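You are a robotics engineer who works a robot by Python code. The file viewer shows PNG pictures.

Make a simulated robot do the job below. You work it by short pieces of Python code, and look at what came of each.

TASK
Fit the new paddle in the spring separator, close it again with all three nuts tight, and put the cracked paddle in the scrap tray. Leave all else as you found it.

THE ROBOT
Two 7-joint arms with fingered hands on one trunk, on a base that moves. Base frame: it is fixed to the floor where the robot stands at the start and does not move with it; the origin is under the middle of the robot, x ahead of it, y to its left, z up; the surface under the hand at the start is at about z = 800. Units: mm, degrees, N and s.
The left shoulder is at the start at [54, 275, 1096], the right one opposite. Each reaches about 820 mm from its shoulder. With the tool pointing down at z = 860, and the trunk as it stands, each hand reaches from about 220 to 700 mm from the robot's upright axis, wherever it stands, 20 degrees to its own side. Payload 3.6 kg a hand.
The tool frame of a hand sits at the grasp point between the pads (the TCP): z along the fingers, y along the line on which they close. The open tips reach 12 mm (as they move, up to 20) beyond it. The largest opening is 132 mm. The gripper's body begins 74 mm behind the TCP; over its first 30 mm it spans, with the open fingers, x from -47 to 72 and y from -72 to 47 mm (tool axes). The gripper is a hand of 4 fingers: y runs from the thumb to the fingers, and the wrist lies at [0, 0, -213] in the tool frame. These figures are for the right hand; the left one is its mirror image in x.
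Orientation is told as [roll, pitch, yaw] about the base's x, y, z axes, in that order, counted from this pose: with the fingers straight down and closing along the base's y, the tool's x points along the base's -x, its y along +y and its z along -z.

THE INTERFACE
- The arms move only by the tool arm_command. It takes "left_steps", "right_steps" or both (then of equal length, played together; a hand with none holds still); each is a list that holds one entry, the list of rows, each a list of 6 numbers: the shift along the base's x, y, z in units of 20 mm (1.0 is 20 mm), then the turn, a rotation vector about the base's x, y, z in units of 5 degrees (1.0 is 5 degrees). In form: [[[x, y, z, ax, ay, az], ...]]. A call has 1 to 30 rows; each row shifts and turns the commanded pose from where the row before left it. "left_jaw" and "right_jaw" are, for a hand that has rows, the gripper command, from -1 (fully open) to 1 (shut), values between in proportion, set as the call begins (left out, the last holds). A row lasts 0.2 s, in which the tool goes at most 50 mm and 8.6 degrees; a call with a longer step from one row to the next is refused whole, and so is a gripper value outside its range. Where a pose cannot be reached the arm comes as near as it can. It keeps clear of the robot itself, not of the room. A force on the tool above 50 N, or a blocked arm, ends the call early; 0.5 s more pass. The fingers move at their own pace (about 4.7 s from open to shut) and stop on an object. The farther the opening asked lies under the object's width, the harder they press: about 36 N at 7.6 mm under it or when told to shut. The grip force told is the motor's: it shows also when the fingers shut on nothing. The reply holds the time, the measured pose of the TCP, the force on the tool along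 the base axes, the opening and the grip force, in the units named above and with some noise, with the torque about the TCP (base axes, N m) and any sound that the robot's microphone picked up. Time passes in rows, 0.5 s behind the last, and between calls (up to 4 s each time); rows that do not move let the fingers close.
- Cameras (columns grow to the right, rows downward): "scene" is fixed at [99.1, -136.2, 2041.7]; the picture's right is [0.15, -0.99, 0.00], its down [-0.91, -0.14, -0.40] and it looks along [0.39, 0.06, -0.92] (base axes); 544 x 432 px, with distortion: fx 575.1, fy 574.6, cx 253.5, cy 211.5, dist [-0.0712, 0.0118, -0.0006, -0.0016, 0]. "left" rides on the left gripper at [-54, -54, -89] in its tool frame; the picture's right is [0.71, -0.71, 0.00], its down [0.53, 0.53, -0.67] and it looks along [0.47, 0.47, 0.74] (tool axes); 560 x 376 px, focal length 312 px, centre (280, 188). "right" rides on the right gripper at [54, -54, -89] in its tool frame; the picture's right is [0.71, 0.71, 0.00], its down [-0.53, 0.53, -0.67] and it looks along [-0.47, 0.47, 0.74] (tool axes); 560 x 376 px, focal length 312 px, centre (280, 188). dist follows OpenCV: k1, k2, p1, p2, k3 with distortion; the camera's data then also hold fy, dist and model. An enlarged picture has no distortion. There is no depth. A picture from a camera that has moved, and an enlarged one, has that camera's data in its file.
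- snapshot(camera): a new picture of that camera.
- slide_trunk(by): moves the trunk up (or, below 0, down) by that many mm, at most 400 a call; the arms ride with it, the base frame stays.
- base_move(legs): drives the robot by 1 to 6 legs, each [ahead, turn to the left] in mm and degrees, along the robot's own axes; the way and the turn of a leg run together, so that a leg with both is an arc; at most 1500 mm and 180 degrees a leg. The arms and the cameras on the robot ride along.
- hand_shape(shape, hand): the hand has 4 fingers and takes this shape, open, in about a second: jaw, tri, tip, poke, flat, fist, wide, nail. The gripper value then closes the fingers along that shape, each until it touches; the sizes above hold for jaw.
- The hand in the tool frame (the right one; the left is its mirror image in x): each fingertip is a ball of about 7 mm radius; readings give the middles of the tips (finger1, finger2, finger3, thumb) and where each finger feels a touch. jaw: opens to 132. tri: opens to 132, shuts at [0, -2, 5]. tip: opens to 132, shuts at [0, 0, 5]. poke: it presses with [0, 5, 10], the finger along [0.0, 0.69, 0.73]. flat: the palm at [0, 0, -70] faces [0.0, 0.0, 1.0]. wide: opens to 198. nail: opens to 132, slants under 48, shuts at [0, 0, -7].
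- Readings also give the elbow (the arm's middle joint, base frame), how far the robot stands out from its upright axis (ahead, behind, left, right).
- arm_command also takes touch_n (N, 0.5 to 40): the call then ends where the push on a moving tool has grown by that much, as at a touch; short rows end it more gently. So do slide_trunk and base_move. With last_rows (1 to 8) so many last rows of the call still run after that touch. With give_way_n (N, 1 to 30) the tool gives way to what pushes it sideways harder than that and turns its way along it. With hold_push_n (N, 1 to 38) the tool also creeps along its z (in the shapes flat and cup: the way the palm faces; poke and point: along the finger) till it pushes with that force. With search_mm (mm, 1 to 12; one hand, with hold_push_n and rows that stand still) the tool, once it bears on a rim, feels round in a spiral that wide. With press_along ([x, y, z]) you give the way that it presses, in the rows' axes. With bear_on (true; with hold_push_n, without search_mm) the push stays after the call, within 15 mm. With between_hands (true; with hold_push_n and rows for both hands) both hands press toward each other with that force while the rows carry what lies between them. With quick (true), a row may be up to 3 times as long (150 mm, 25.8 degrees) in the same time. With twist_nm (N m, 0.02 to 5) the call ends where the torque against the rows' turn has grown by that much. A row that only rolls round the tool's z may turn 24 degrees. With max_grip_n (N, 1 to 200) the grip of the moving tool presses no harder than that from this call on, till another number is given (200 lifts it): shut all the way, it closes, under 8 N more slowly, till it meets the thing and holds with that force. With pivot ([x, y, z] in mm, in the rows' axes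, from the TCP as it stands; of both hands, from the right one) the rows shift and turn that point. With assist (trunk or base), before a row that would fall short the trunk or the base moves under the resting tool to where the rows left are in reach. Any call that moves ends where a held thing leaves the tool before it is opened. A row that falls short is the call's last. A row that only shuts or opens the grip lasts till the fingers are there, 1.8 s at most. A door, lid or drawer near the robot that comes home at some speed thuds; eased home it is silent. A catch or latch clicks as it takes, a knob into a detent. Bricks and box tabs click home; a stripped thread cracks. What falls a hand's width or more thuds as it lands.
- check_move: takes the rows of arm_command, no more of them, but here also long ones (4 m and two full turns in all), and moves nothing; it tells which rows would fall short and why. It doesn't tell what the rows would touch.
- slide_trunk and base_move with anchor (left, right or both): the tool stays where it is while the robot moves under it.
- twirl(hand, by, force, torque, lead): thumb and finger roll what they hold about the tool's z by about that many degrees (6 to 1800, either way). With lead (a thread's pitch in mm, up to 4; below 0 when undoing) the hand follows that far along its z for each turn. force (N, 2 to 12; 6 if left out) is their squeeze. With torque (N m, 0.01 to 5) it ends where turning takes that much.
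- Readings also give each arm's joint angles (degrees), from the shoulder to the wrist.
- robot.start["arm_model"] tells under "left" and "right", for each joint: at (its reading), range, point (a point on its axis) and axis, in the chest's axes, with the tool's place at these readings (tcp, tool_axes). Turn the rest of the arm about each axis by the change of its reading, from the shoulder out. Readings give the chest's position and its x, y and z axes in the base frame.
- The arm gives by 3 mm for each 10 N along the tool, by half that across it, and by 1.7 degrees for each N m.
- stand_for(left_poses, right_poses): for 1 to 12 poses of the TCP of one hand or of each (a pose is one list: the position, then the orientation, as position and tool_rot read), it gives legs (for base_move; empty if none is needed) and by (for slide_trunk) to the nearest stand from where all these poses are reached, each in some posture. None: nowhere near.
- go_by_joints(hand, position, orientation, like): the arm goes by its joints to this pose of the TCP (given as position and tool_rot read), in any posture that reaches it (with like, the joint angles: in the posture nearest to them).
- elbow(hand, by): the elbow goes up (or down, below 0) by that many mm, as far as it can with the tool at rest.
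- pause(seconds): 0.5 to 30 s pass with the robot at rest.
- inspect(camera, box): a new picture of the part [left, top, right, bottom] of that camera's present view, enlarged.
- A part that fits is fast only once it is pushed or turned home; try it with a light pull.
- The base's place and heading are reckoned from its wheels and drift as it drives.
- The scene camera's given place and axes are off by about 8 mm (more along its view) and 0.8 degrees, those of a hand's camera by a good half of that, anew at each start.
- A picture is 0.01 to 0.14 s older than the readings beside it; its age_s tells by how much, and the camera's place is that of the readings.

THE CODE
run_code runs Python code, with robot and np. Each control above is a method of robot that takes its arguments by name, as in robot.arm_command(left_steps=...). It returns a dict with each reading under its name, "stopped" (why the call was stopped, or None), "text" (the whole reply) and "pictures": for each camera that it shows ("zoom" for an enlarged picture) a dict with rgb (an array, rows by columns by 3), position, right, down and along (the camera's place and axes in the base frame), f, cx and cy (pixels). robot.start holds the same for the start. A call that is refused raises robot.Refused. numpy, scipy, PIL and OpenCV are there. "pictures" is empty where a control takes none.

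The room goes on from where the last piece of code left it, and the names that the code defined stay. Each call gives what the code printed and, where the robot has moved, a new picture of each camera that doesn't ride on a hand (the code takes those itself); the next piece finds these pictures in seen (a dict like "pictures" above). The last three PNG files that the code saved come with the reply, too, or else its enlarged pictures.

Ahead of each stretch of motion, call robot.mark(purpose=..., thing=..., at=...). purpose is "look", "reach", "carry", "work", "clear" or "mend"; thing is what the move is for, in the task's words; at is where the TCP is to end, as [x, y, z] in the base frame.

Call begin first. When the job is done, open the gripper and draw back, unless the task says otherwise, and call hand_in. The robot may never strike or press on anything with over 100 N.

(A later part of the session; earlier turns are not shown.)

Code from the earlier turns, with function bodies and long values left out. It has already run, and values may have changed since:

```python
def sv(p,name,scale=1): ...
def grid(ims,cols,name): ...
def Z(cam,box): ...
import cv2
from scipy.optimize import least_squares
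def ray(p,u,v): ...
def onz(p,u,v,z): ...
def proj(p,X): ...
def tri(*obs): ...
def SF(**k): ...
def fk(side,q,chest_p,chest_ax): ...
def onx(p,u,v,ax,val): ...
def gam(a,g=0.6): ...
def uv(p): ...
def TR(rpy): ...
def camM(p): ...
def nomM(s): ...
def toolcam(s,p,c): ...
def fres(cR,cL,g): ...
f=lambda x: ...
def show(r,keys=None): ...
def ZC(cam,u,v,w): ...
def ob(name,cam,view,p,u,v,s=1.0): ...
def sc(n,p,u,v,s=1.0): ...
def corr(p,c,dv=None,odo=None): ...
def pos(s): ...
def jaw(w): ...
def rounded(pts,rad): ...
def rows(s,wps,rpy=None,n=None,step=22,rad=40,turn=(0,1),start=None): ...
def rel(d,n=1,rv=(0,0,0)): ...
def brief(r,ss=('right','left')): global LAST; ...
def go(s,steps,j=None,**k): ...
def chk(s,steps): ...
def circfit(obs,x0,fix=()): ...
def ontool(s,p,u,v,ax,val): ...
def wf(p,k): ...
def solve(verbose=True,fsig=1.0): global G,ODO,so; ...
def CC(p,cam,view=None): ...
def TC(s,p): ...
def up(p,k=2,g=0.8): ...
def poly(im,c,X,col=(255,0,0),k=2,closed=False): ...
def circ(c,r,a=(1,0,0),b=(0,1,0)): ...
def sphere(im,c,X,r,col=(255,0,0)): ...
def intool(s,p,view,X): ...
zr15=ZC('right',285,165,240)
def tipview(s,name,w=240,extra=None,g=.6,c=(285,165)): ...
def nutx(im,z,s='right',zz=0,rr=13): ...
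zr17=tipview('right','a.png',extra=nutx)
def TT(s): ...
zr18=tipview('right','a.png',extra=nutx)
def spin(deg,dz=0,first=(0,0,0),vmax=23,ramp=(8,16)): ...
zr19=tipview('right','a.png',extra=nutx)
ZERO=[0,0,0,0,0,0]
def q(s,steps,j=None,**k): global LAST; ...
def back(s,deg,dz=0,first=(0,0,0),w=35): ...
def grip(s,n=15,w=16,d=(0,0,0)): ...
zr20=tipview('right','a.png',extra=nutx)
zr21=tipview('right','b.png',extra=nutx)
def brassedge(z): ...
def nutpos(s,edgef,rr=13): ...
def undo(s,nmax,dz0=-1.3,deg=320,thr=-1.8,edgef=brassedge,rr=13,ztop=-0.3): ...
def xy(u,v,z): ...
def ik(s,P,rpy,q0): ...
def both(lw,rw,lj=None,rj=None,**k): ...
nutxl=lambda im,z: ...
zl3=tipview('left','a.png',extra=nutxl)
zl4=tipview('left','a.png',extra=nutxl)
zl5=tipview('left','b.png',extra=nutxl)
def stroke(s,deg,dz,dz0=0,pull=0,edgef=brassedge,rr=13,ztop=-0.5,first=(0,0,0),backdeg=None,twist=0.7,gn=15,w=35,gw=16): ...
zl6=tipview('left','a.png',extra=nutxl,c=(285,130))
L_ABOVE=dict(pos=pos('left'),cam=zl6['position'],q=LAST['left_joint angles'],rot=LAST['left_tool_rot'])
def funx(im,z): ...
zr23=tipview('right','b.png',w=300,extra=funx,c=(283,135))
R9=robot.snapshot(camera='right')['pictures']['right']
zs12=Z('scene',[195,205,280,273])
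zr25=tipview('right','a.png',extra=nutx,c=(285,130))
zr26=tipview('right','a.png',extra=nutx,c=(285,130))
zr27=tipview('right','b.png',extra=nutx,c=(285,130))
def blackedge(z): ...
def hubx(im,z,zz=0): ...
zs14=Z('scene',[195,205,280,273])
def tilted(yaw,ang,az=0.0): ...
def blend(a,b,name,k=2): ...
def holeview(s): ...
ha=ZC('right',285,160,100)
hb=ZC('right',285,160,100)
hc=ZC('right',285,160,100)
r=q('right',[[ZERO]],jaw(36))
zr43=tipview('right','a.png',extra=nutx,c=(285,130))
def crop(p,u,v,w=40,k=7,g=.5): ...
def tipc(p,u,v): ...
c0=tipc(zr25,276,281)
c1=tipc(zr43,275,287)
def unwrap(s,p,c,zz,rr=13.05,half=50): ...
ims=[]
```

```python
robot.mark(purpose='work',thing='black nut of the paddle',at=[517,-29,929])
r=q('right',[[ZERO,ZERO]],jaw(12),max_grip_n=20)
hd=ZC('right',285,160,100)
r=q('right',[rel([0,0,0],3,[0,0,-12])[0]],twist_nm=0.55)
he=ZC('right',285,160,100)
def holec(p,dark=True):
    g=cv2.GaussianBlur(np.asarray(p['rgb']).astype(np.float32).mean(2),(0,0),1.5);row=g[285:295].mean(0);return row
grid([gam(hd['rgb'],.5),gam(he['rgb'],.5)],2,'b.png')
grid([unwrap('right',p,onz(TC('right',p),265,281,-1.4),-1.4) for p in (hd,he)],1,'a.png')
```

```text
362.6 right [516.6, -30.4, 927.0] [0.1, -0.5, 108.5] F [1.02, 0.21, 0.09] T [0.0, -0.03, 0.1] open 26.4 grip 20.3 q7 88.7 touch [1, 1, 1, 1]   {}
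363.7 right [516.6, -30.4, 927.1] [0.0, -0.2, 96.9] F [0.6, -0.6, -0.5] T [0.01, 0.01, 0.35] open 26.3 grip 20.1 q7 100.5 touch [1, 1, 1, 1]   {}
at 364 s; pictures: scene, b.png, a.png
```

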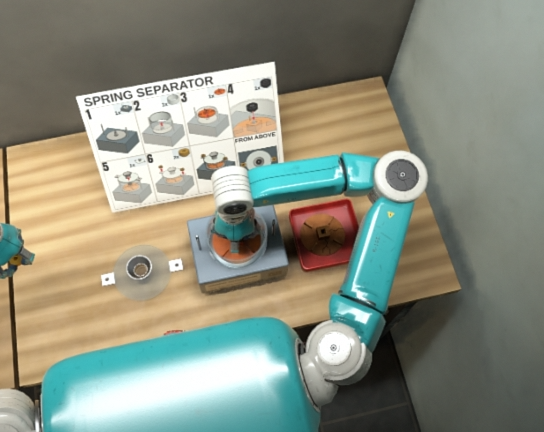

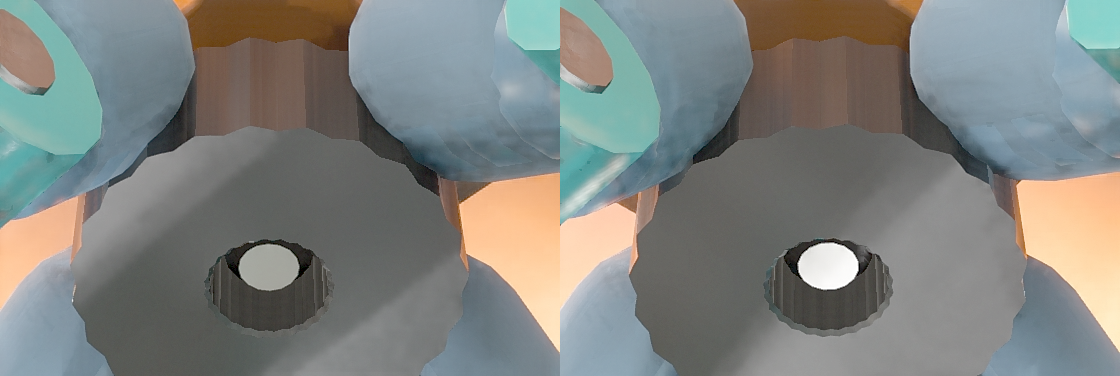

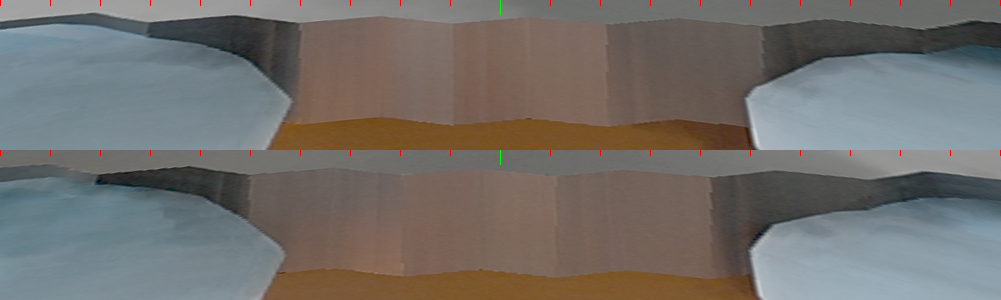

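```python
def radfit(s,p,c,r0,dr,zz=0,sect=None,it=3):
    tc=TC(s,p);img=gam(p['rgb'],.6).astype(np.float32);c=np.array(c[:2],float)
    an=np.radians(np.arange(0,360,1.0));rs=np.linspace(r0-dr,r0+dr,81)
    for _ in range(it):
        X=np.stack([c[0]+np.outer(np.cos(an),rs),c[1]+np.outer(np.sin(an),rs),np.full((len(an),81),zz)],-1).reshape(-1,3)
        P=(proj(tc,X)-.5).reshape(len(an),81,2).astype(np.float32)
        I=cv2.GaussianBlur(cv2.remap(img,P[...,0],P[...,1],cv2.INTER_CUBIC),(0,0),sigmaX=3,sigmaY=0.5)
        g=np.linalg.norm(np.gradient(I,axis=1),axis=2);k=g[:,4:-4].argmax(1)+4;re=rs[k];w=g.max(1)>0.25*np.median(g.max(1))
        A=np.c_[np.cos(an),np.sin(an),np.ones(len(an))]
        if r0>3:A=np.c_[A,np.cos(24*an),np.sin(24*an)]
        so_=least_squares(lambda x:(A@x-re)[w],np.r_[0,0,r0,np.zeros(A.shape[1]-3)],loss='cauchy',f_scale=0.06);c=c+so_.x[:2]
    ph=(np.degrees(np.arctan2(so_.x[4],so_.x[3]))/24) if r0>3 else 0
    return c,so_.x[2],ph,np.median(np.abs(so_.fun))
def depth(s,p,tip,hole,name):
    tc=TC(s,p);a=radfit(s,p,onz(tc,*tip,0),1.95,0.45);b=radfit(s,p,onz(tc,*hole,0),12.95,0.8);h=radfit(s,p,b[0],4.15,0.5)
    v=np.r_[b[0],0]-tc['position'];e=v[:2]/np.linalg.norm(v[:2]);k=v[2]/np.linalg.norm(v[:2])
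    print(name,'tip below top %.3f (hole %.3f) side %.3f  r %.2f %.2f phase %.1f res %.2f %.2f'%((b[0]-a[0])@e*k,(h[0]-a[0])@e*k,(b[0]-a[0])@[-e[1],e[0]],a[1],b[1],b[2],a[3],b[3]))
for n,p,t,h in (('R orig',zr15,(546,411),(546,408)),('R after twirl',zr17,(561,411),(562,410)),('R gripped',zr18,(558,419),(559,418)),('R -315 gripped',zr19,(554,416),(555,422)),('R -315',zr20,(538,409),(538,416)),('R -635 gripped',zr21,(546,403),(546,417)),
                ('B orig',zr25,(553,560),(553,578)),('B gripped',zr26,(559,568),(559,586)),('B -320',zr27,(557,566),(557,590)),('B 1513 free',zr43,(548,568),(548,586))):
    depth('right',p,np.array(t)/2,np.array(h)/2,n)
for n,p,t,h in (('B 1280',ha,(262,250),(262,276)),('B 1492',hb,(267,259),(267,280)),('B 1513',hc,(265,260),(265,281)),('B 1513',hd,(269,267),(269,288)),('B 1519',he,(268,266),(268,287))):depth('right',p,t,h,n)
for n,p,t,h in (('L orig',zl3,(521,429),(521,427)),('L grip',zl4,(541,435),(541,432)),('L -325',zl5,(536,428),(536,432))):depth('left',p,np.array(t)/2,np.array(h)/2,n)
```

```text
R orig tip below top -0.237 (hole -0.075) side 0.019  r 2.01 12.73 phase -0.4 res 0.02 0.03
R after twirl tip below top 0.138 (hole -0.156) side -0.011  r 2.03 12.98 phase -4.3 res 0.01 0.02
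R gripped tip below top 0.155 (hole -0.201) side -0.027  r 2.06 13.18 phase -5.7 res 0.02 0.03
R -315 gripped tip below top 1.037 (hole 0.696) side 0.002  r 2.05 13.21 phase -7.1 res 0.02 0.03
R -315 tip below top 1.000 (hole 0.664) side 0.009  r 2.02 12.95 phase -7.2 res 0.01 0.04
R -635 gripped tip below top 1.857 (hole 1.494) side -0.002  r 2.00 12.96 phase -4.4 res 0.01 0.06
B orig tip below top 2.322 (hole 2.351) side 0.030  r 2.04 12.98 phase -3.0 res 0.02 0.03
B gripped tip below top 2.365 (hole 2.350) side 0.006  r 2.05 13.16 phase -5.8 res 0.02 0.03
B -320 tip below top 3.139 (hole 3.204) side 0.013  r 2.01 13.22 phase -6.6 res 0.03 0.04
B 1513 free tip below top 2.334 (hole 2.067) side 0.002  r 2.04 13.17 phase -6.0 res 0.02 0.03
B 1280 tip below top 2.849 (hole 2.895) side 0.005  r 2.01 13.32 phase 1.8 res 0.01 0.02
B 1492 tip below top 2.373 (hole 2.004) side 0.005  r 2.02 13.28 phase -0.1 res 0.01 0.02
B 1513 tip below top 2.330 (hole 1.959) side 0.003  r 2.02 13.29 phase -4.6 res 0.01 0.03
B 1513 tip below top 2.353 (hole 1.965) side -0.001  r 2.03 13.39 phase -5.9 res 0.01 0.02
B 1519 tip below top 2.314 (hole 2.403) side -0.005  r 2.05 13.38 phase 4.4 res 0.01 0.02
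L orig tip below top -0.356 (hole -0.254) side 0.027  r 2.06 12.62 phase -2.0 res 0.03 0.03
L grip tip below top -0.204 (hole -0.127) side 0.053  r 2.08 12.88 phase -2.1 res 0.04 0.07
L -325 tip below top 0.664 (hole 0.602) side 0.050  r 2.08 12.92 phase -5.1 res 0.03 0.07
at 364 s; pictures: none, as the robot has not moved
```

```python
robot.mark(purpose='clear',thing='black nut of the paddle',at=[517,-30,975])
r=q('right',[[ZERO]],jaw(36))
r=q('right',rel([0,0,45],3))
robot.mark(purpose='reach',thing='lid of the spring separator',at=[445,179,821])
LID=np.array([444.3,180.2,820.5])+TR([0,0,155.6])@[1.3,1.2,0];print(LID)
rw=rows('right',[pos('right')+[0,0,35],[LID[0],LID[1],1005],[LID[0],LID[1],860]],[0,0,155.6],rad=45,turn=(0.03,0.85));t=robot.check_move(right_steps=rw)['text'];print(t)
if 'short' not in t:r=go('right',rw,jaw(68));print(r['right_elbow'])
def funx2(im,z):
    tc=TC('right',z);h=pos('right')[2]+144
    poly(im,tc,circ([0,0,h-984],27.6),(0,255,0));poly(im,tc,circ([0,0,h-947.5],16),(0,255,0))
zr44=tipview('right','a.png',w=300,extra=funx2,c=(283,135))
zs16=Z('scene',[195,205,280,273]);blend(zs12,zs16,'b.png');sv(zs16,'c.png',2)
```

```text
365.8 right [516.5, -29.6, 927.9] [-0.1, -0.3, 96.3] F [0.12, 0.01, -0.96] T [-0.02, -0.02, -0.01] open 36.2 grip 0.1 q7 101.1 touch []   {}
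366.9 right [519.4, -30.4, 972.7] [-0.1, -0.3, 96.3] F [1.1, 0.4, 0.3] T [0.02, 0.02, 0.0] open 36.2 grip 0.1 q7 99.8 touch []   {}
[444.99 178.57 820.5 ]
every row is in reach
right fingertips at the last pose, as now bent (base frame): [[465.0, 169.0, 855.0], [433.0, 157.0, 855.0], [421.0, 189.0, 855.0], [453.0, 201.0, 855.0]]
t 370.8 stopped None chest [136.7, -2.6, 1069.7]
  right [443.6, 179.4, 859.7] [0.0, -0.1, 155.4] F [0.0, -0.3, 0.6] T [-0.01, 0.0, 0.0] open 67.7 grip 0.1 
   tips [[41.2, 0.1, 4.4], [-0.5, 40.7, 4.9], [-39.2, -0.4, 4.6], [-0.1, -40.1, 5.6]] q [96.0, 15.2, -77.0, 92.2, -88.6, 85.6, 51.1] elbow uv [ 472.4  -283.14]
  * left_touch [[-11.6, 0.6, 4.8], [0.2, 13.2, 4.2], [15.0, 0.4, 3.6], [0.1, -12.9, 4.3]]
  * right joints allow a turn about the tool's z of [120.0, -220.0]
[543.3, -90.3, 1094.8]
at 371 s; pictures: scene, a.png, b.png, c.png
```

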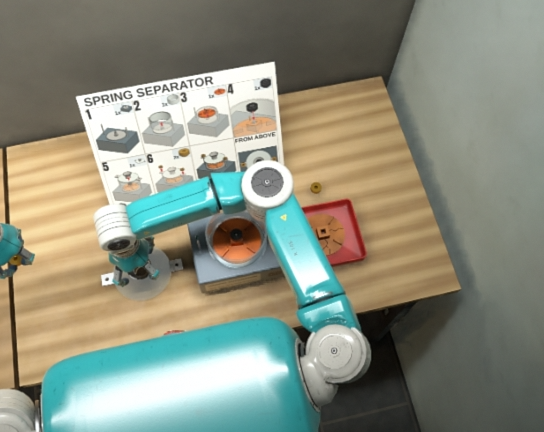

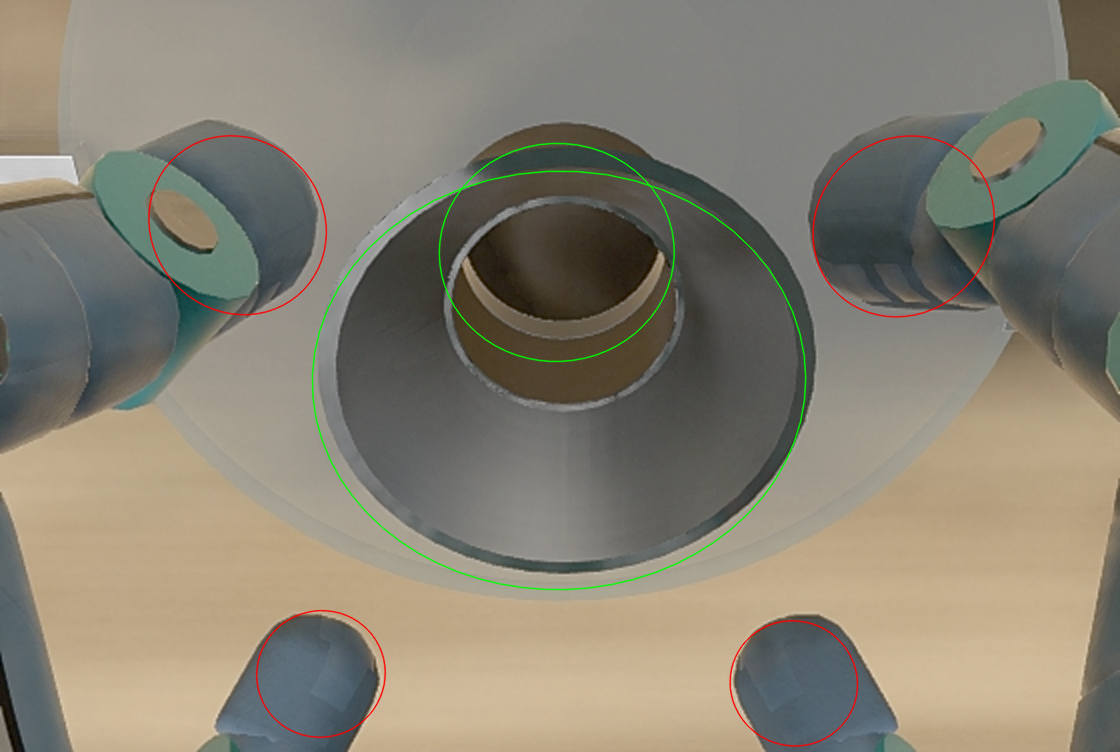

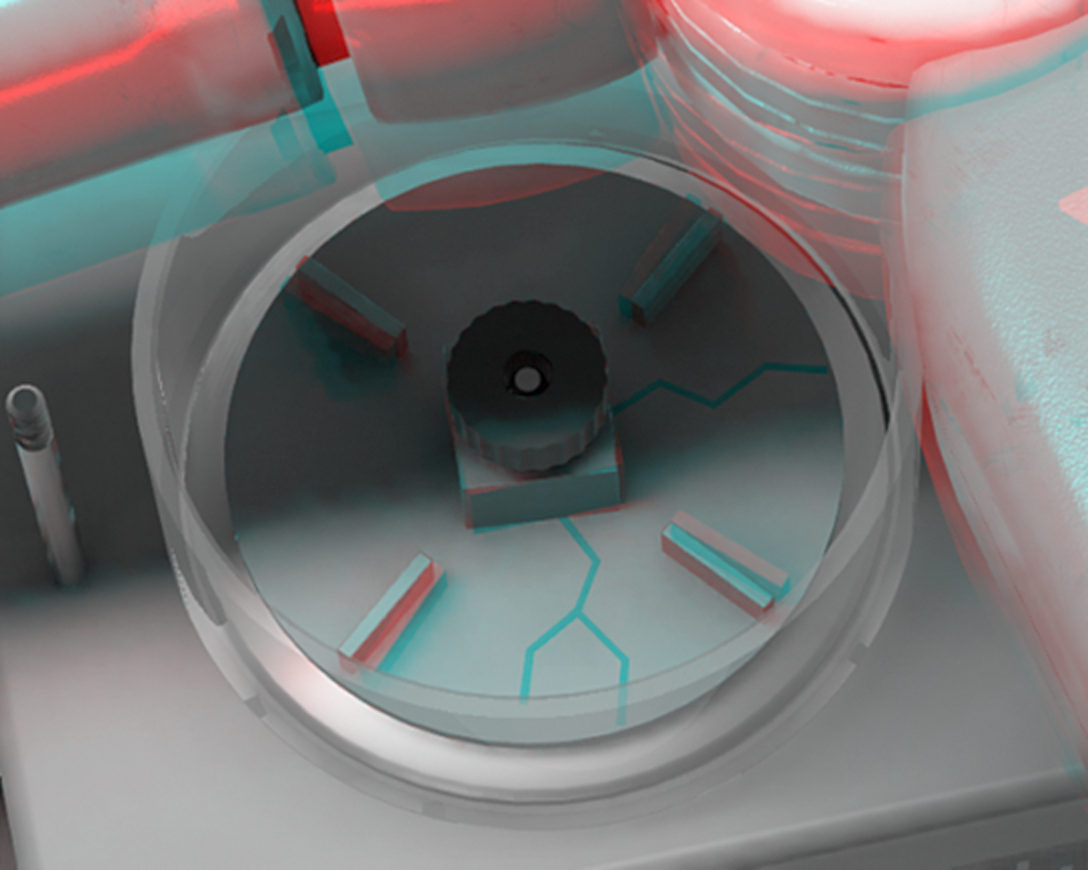

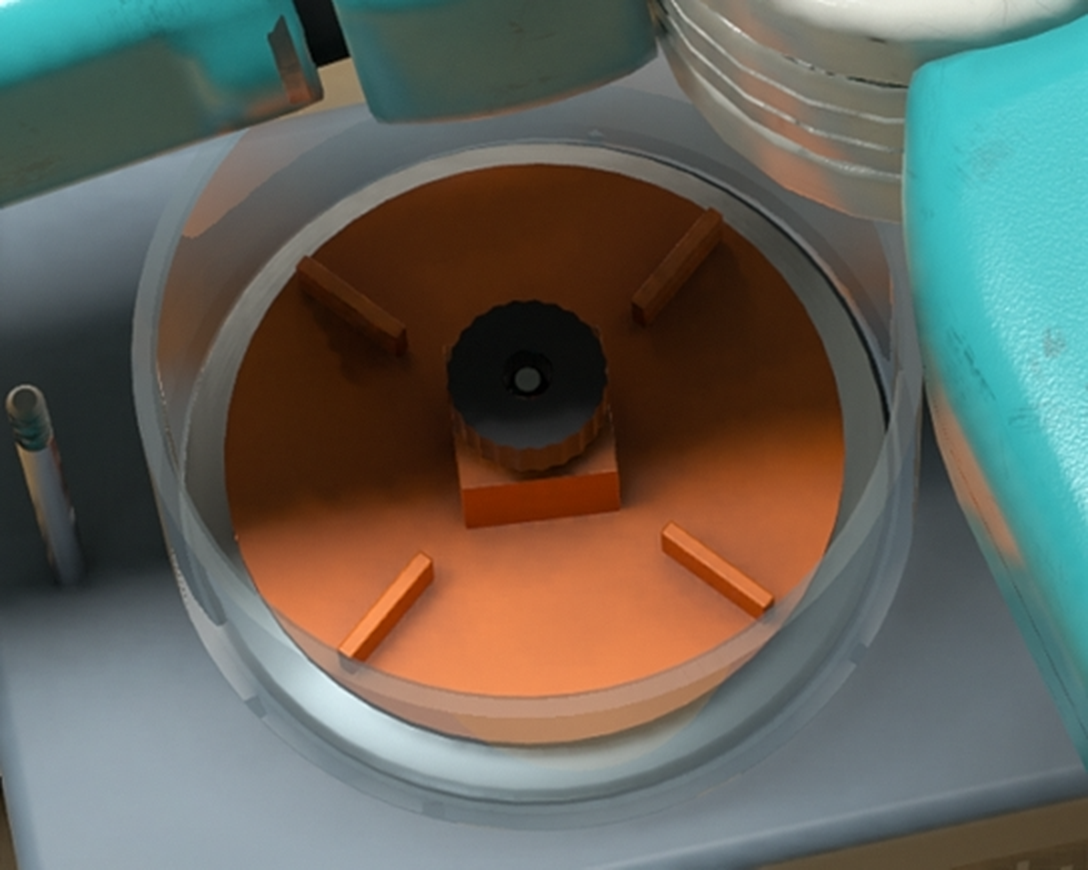

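```python
f0=circfit([(TC('right',zr23),[(322,385),(819,385),(572,171),(572,594)])],[0,0,18.6,27.6],fix=(2,));print(f0)
tc=TC('right',zr44);P_=[(318,362),(816,362),(567,147),(567,573)]
f1=circfit([(tc,P_)],[0,0,19.7,27.6],fix=(2,));f2=circfit([(tc,P_)],[0,0,19.7,f0[0][3]],fix=(3,));print(f1,f2)
x=(f1[0]+f2[0])/2
d=TT('right')@[x[0],x[1],x[2]+19.8];print(d)
r=q('right',rows('right',[pos('right')+[d[0],d[1],-12],pos('right')+d],[0,0,155.6],n=6),touch_n=4)
if not r['stopped']:
    r=q('right',[[ZERO,ZERO]],jaw(20),max_grip_n=15);print(r['right_fingertips'],r.get('right_touch'))
R17=robot.snapshot(camera='right')['pictures']['right'];sv(R17,'a.png',2);blend(R9,R17,'b.png')
```

```text
(array([ 1.13,  0.64, 18.6 , 27.64]), np.float64(0.07))
(array([ 2.46, -1.26, 19.7 , 27.41]), np.float64(0.08)) (array([ 2.05, -0.83, 20.62, 27.64]), np.float64(0.08))
[  2.42   0.04 -39.96]
372.9 right [445.9, 177.8, 819.7] [0.0, 0.0, 155.6] F [0.4, -0.3, -0.2] T [0.01, 0.02, 0.0] open 67.7 grip 0.1 q7 50.4 touch []   {}
374.6 right [446.0, 177.8, 819.6] [0.0, 0.0, 155.6] F [0.05, 0.08, 0.04] T [-0.03, 0.03, 0.01] open 31.7 grip 10.3 q7 50.4 touch [1, 1, 1, 1]   {}
[[21.5, -0.2, 5.1], [-0.1, 22.7, 4.5], [-22.6, -0.3, 5.1], [0.3, -21.0, 4.1]] [[17.3, 0.9, 5.1], [-1.2, 18.8, 5.3], [-18.0, 0.8, 4.6], [0.5, -17.6, 4.8]]
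at 375 s; pictures: scene, a.png, b.png
```

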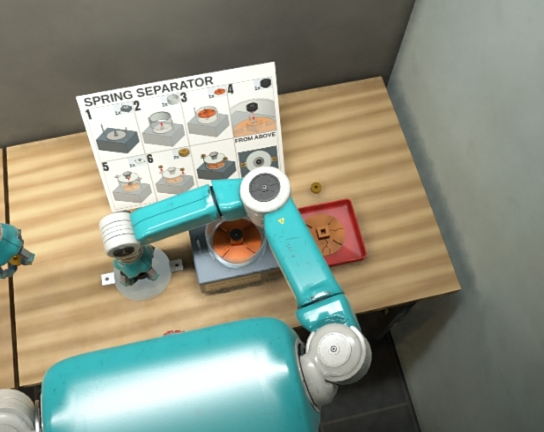

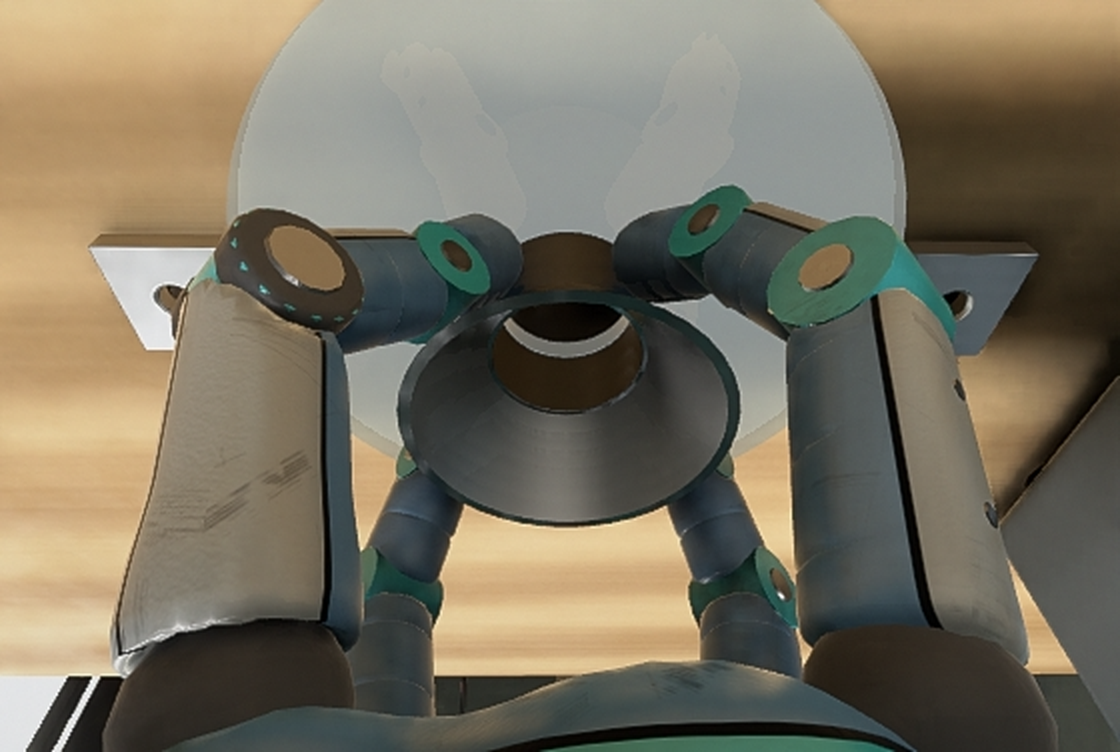

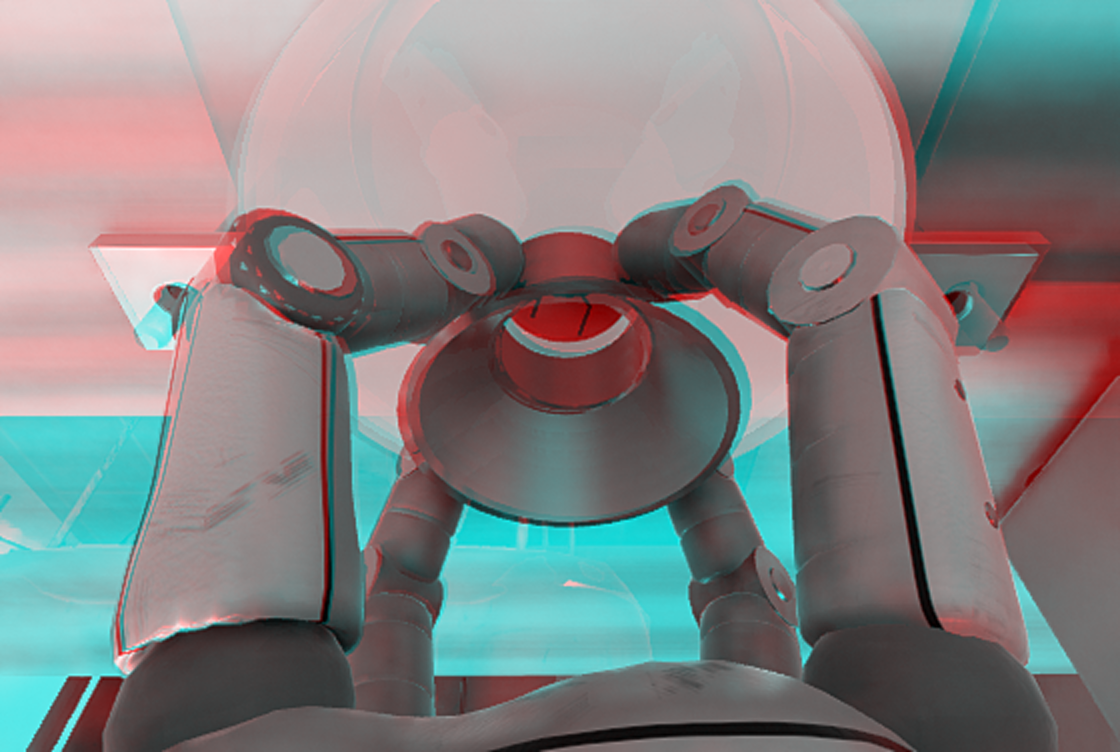

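```python
robot.mark(purpose='carry',thing='lid of the spring separator',at=[517,-30,964])
rw=rows('right',[pos('right')+[0,0,190],[517.5,-29.8,1010],[517.5,-29.8,989]],[0,0,156.1],rad=45);t=robot.check_move(right_steps=rw)['text'];print(t)
if 'short' not in t:r=go('right',rw)
def lidview():
    global eL,eR,zsl,zsr
    eL=ZC('right',95,140,130);eR=ZC('right',475,140,130);zsl=ZC('scene',198,238,40);zsr=ZC('scene',274,222,40)
    grid([gam(eL['rgb'],.7),gam(eR['rgb'],.7),zsl['rgb'],gam(zsr['rgb'],.7)],2,'a.png')
lidview();R18=robot.snapshot(camera='right')['pictures']['right'];sv(R18,'b.png',2)
```

```text
every row is in reach
right fingertips at the last pose, as now bent (base frame): [[536.0, -37.0, 984.0], [508.0, -49.0, 984.0], [497.0, -20.0, 984.0], [525.0, -10.0, 985.0]]
t 378.9 stopped None chest [136.8, -2.7, 1069.6]
  right [517.6, -29.6, 989.8] [-0.1, 0.1, 155.8] F [-0.4, -0.9, -1.9] T [0.01, 0.0, 0.0] open 32.0 grip 14.8 
   tips [[22.0, -0.3, 3.9], [-0.1, 22.7, 4.5], [-22.6, -0.3, 5.1], [0.6, -20.5, 4.4]] q [92.9, 56.6, -59.3, 121.0, -72.6, 98.8, 41.4] elbow uv [ 421.92 -496.16]
  * left_touch [[-12.5, -0.2, 3.9], [0.4, 12.4, 3.9], [14.4, -0.6, 3.7], [-0.6, -11.7, 4.3]]
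  * right_touch [[16.5, 1.5, 3.6], [-1.2, 17.9, 5.1], [-18.2, 1.4, 4.4], [0.0, -17.0, 4.1]]
  * right joints allow a turn about the tool's z of [140.0, -210.0]
at 379 s; pictures: scene, a.png, b.png
```

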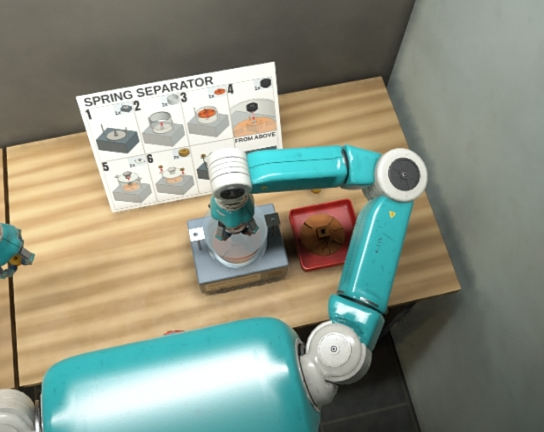

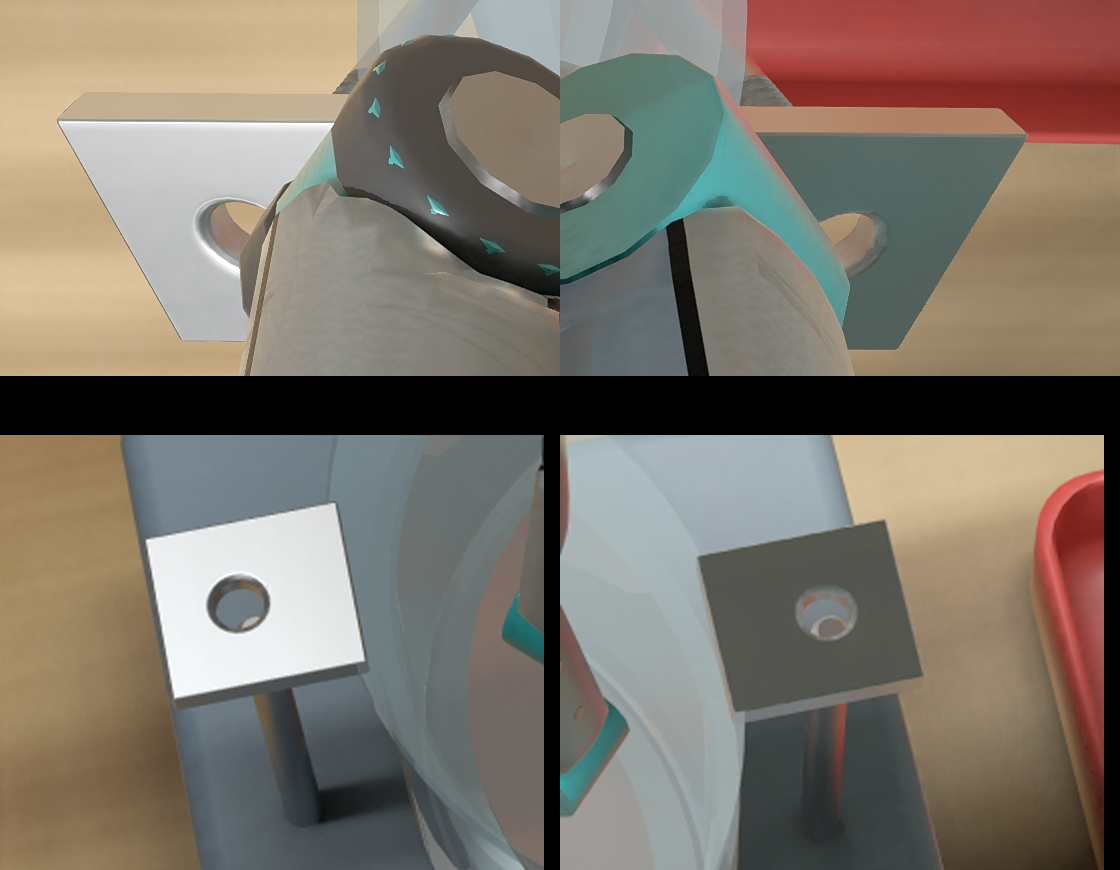

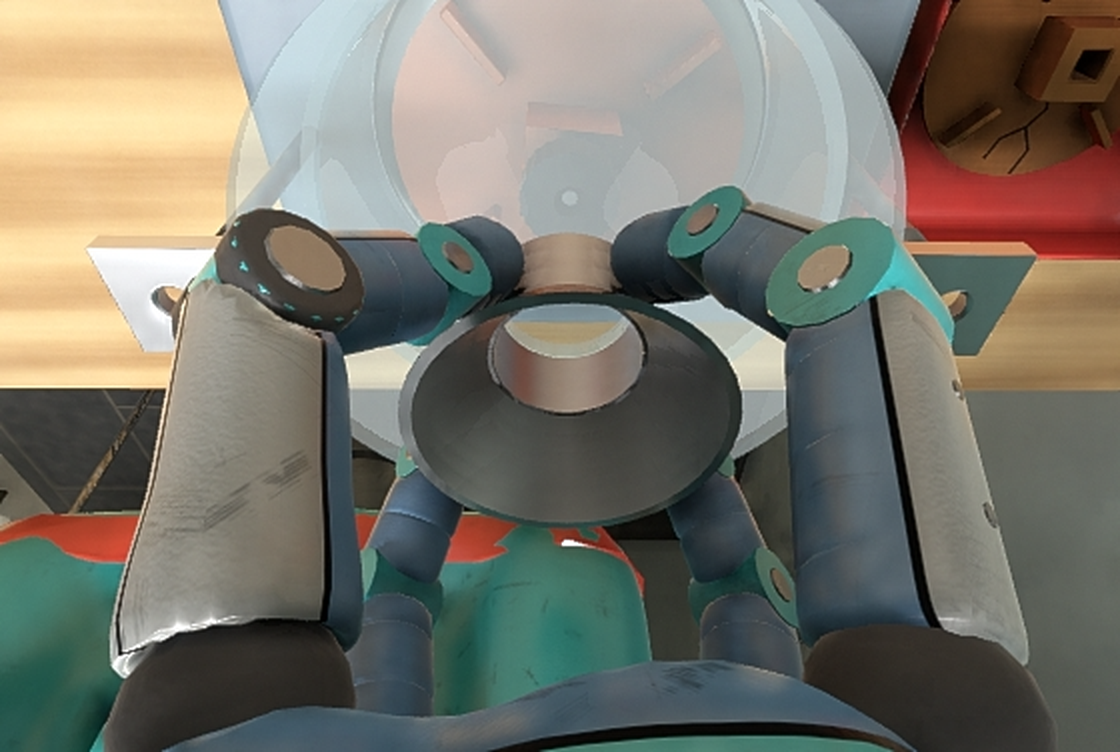

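```python
c14s=CC(zs14,'scene');sL=onz(c14s,26/2,401/2,963);sR=onz(c14s,1009/2,197/2,963)
hL=onz(CC(zsl,'scene'),238,603-435,973.7);hR=onz(CC(zsr,'scene'),826-560,613-435,973.7)
print(sL,hL,sR,hR)
dd=((sL-hL)+(sR-hR))/2;dy=np.degrees(np.arctan2(*(sL-sR)[1::-1])-np.arctan2(*(hL-hR)[1::-1]));print(dd,dy)
robot.mark(purpose='work',thing='lid of the spring separator',at=[517,-30,963])
if np.abs(dd[:2]).max()<3 and abs(dy)<2:
    r=q('right',[rel([dd[0],dd[1],-3],2,[0,0,dy])[0]+rel([0,0,-28],14)[0]],touch_n=4)
lidview();R19=robot.snapshot(camera='right')['pictures']['right'];sv(R19,'b.png',2)
```

```text
[489.9   45.56 963.  ] [489.64  47.26 973.7 ] [ 544.86 -103.94  963.  ] [ 542.9  -103.27  973.7 ]
[  1.11  -1.19 -10.7 ] 0.7013496149922038
382.7 right [517.0, -29.8, 961.5] [0.1, 0.0, 157.0] F [0.4, 0.0, 0.1] T [0.01, 0.0, -0.02] open 32.8 grip 15.0 q7 40.6 touch [1, 1, 1, 1] STOP stopped in row 16 (right hand): the force on the tool changed by as much as was asked; the commanded pose now lies on the row's line, as far along as the tool got {}
at 383 s; pictures: scene, a.png, b.png
```

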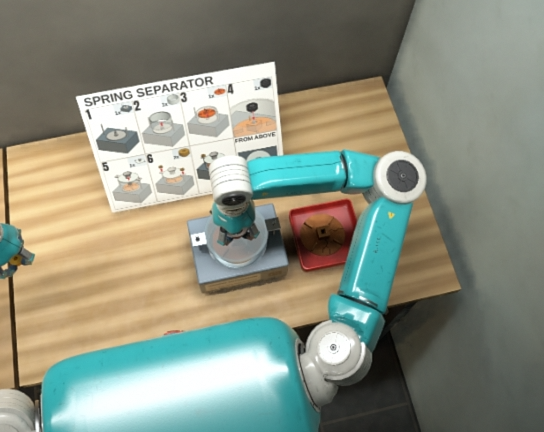

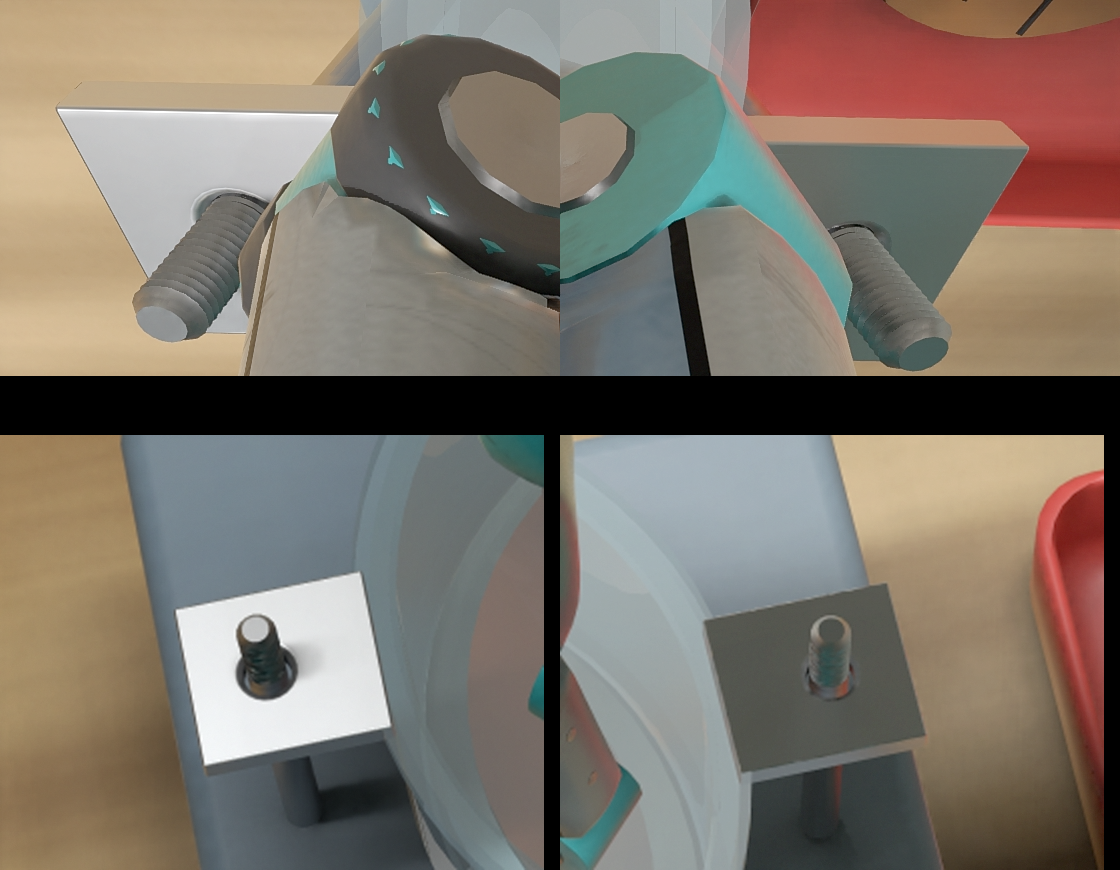

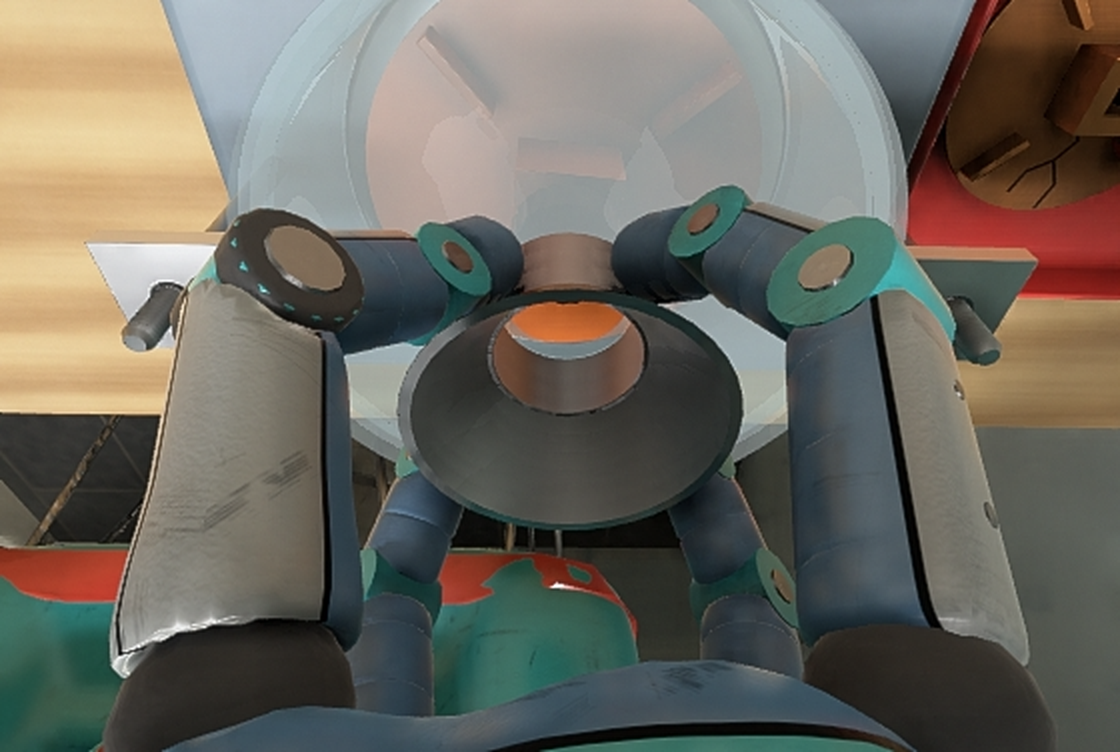

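```python
robot.mark(purpose='clear',thing='lid of the spring separator',at=[517,-30,1008])
r=q('right',[[ZERO]],jaw(68))
if r['right_opening']<64: r=q('right',[[ZERO]],jaw(68))
r=q('right',rel([0,0,46],3))
robot.mark(purpose='carry',thing='left brass nut',at=[488,44,967])
rw=rows('right',[xy(500,-335,1012),[708,-188.8,950],[708,-188.8,843]],[0,0,-50],n=30,rad=50,turn=(0,0.85))
lw=rows('left',[[488.3,44.2,997]],None,n=30)
t=robot.check_move(left_steps=lw,right_steps=rw)['text'];print(t,np.abs(rw[0]).max(0),np.sum(rw[0],0))
if 'short' not in t: r=both(lw,rw,None,jaw(36))
zl7=tipview('left','a.png',extra=lambda im,z:(nutx(im,z,'left',0),poly(im,TC('left',z),circ([0,0,pos('left')[2]-963],2),(0,255,255))),c=(285,130));blend(zl6,zl7,'b.png');print(zl7['position'],L_ABOVE)
zr45=tipview('right','c.png',extra=lambda im,z:nutx(im,z,'right',pos('right')[2]-815),c=(285,130))
```

```text
384.4 right [516.8, -29.5, 961.1] [0.1, 0.0, 157.0] F [0.33, 0.0, 0.37] T [0.03, -0.02, 0.0] open 68.2 grip 0.1 q7 40.7 touch []   {}
385.5 right [518.6, -29.1, 1008.0] [0.0, 0.0, 157.0] F [-0.2, -0.3, -0.7] T [-0.02, -0.03, 0.01] open 68.5 grip 0.2 q7 39.7 touch []   {}
every row is in reach
left fingertips at the last pose, as now bent (base frame): [[474.0, 45.0, 994.0], [488.0, 28.0, 994.0], [507.0, 44.0, 994.0], [489.0, 62.0, 994.0]]
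right fingertips at the last pose, as now bent (base frame): [[682.0, -159.0, 838.0], [738.0, -164.0, 838.0], [733.0, -220.0, 838.0], [676.0, -216.0, 839.0]] [0.65 0.55 0.66 0.   0.   1.59] [ 9.47 -7.98 -8.25  0.    0.   30.6 ]
t 392.0 stopped None chest [136.6, -2.9, 1071.3]
  right [707.2, -190.2, 844.3] [0.0, 0.3, -50.3] F [-0.2, 0.9, -0.9] T [-0.01, 0.01, 0.02] open 36.1 grip 0.1 
   tips [[23.5, -0.4, 4.8], [0.1, 25.1, 6.4], [-23.4, 0.5, 4.5], [-0.4, -24.6, 4.6]] q [61.9, 71.3, -55.1, 97.0, -93.0, 89.6, -161.0] elbow uv [ 341.93 -587.61]
  left [489.7, 45.2, 999.6] [-0.1, -0.1, 178.8] F [0.1, 0.1, -1.3] T [0.05, 0.02, 0.04] open 23.9 grip 15.1 
   tips [[-14.9, 0.2, 3.8], [-0.4, 17.3, 4.0], [17.7, 0.0, 3.6], [-0.4, -16.6, 3.9]] q [130.0, 19.6, -93.2, 85.2, -51.6, 74.7, 151.3] elbow uv [420.24 142.71]
  * left_touch [[-12.4, 0.9, 4.0], [0.1, 12.3, 4.0], [14.6, -0.7, 3.9], [-0.1, -13.4, 4.1]]
  * left joints allow a turn about the tool's z of [330.0, -50.0]
  * right joints allow a turn about the tool's z of [330.0, -10.0]
[ 435.6   98.  1087.5] {'pos': array([488.3,  43.9, 997.6]), 'cam': array([ 435.7,   99.3, 1086.5]), 'q': [130.5, 19.5, -94.0, 85.5, -50.9, 73.8, 151.1], 'rot': [-0.1, -0.1, 178.8]}
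at 392 s; pictures: scene, a.png, b.png, c.png
```

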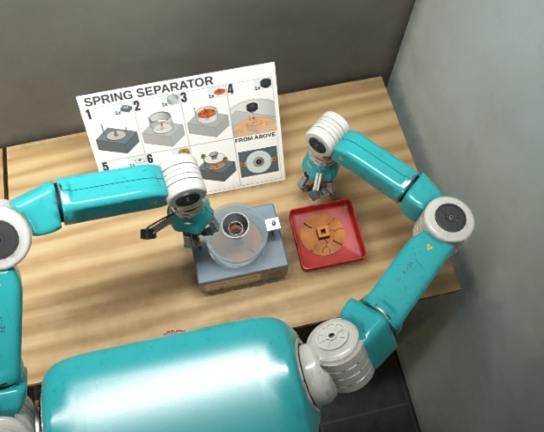

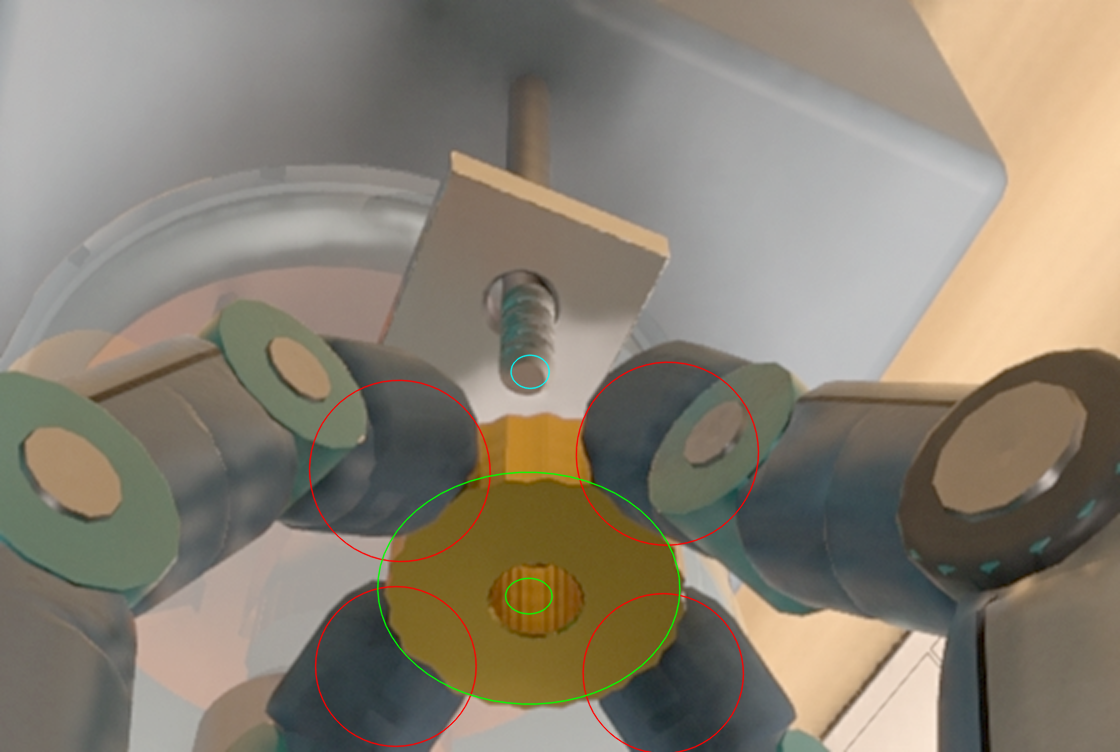

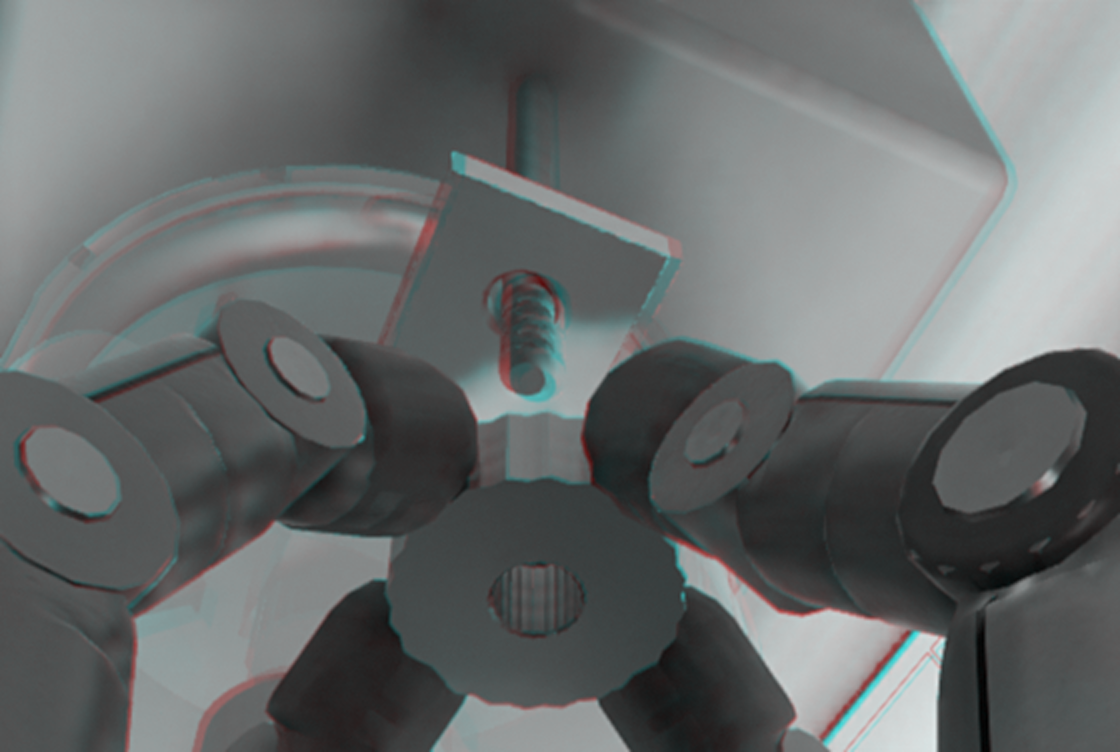

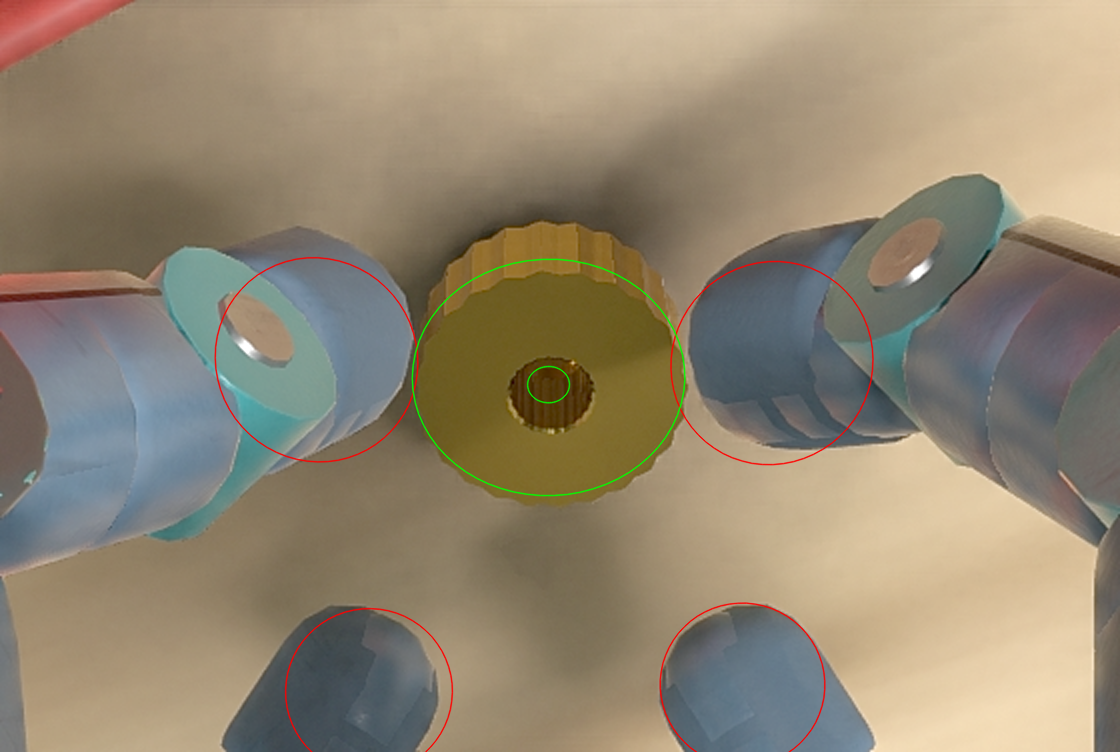

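```python
d=TT('left')@[-0.55,0.6,17]
r=q('left',[rel(d,4)[0]+rel([0,0,-20],10)[0]],touch_n=3)
zl8=tipview('left','a.png',extra=nutxl,c=(285,130));print(nutpos('left',brassedge))
if r['stopped'] and pos('left')[2]<970:
    robot.mark(purpose='work',thing='left brass nut',at=[488,44,963])
    rw=spin(-325,-0.9,first=(0,0,-0.5))
    r=q('left',[rw[0]+[ZERO,ZERO]],twist_nm=0.25)
    zl9=tipview('left','b.png',extra=nutxl,c=(285,130));print(nutpos('left',brassedge))
```

```text
395.0 left [488.0, 46.2, 967.5] [-0.1, -0.1, 178.8] F [-3.3, -1.3, 0.9] T [0.02, 0.02, 0.04] open 23.9 grip 14.9 q7 152.8 touch [1, 1, 1, 1] STOP stopped in row 13 (left hand): the force on the tool changed by as much as was asked; the commanded pose now lies on the row's line, as far along as the tool got {}
(array([ 0.13, -0.13, -0.32]), np.int32(302))
399.1 left [488.1, 43.6, 967.0] [-0.2, 0.0, -146.4] F [-2.67, -0.11, 0.75] T [0.03, 0.03, 0.06] open 23.8 grip 15.4 q7 -161.6 touch [1, 1, 1, 1]   {}
(array([ 0.32, -0.32, -0.32]), np.int32(300))
at 399 s; pictures: scene, a.png, b.png
```

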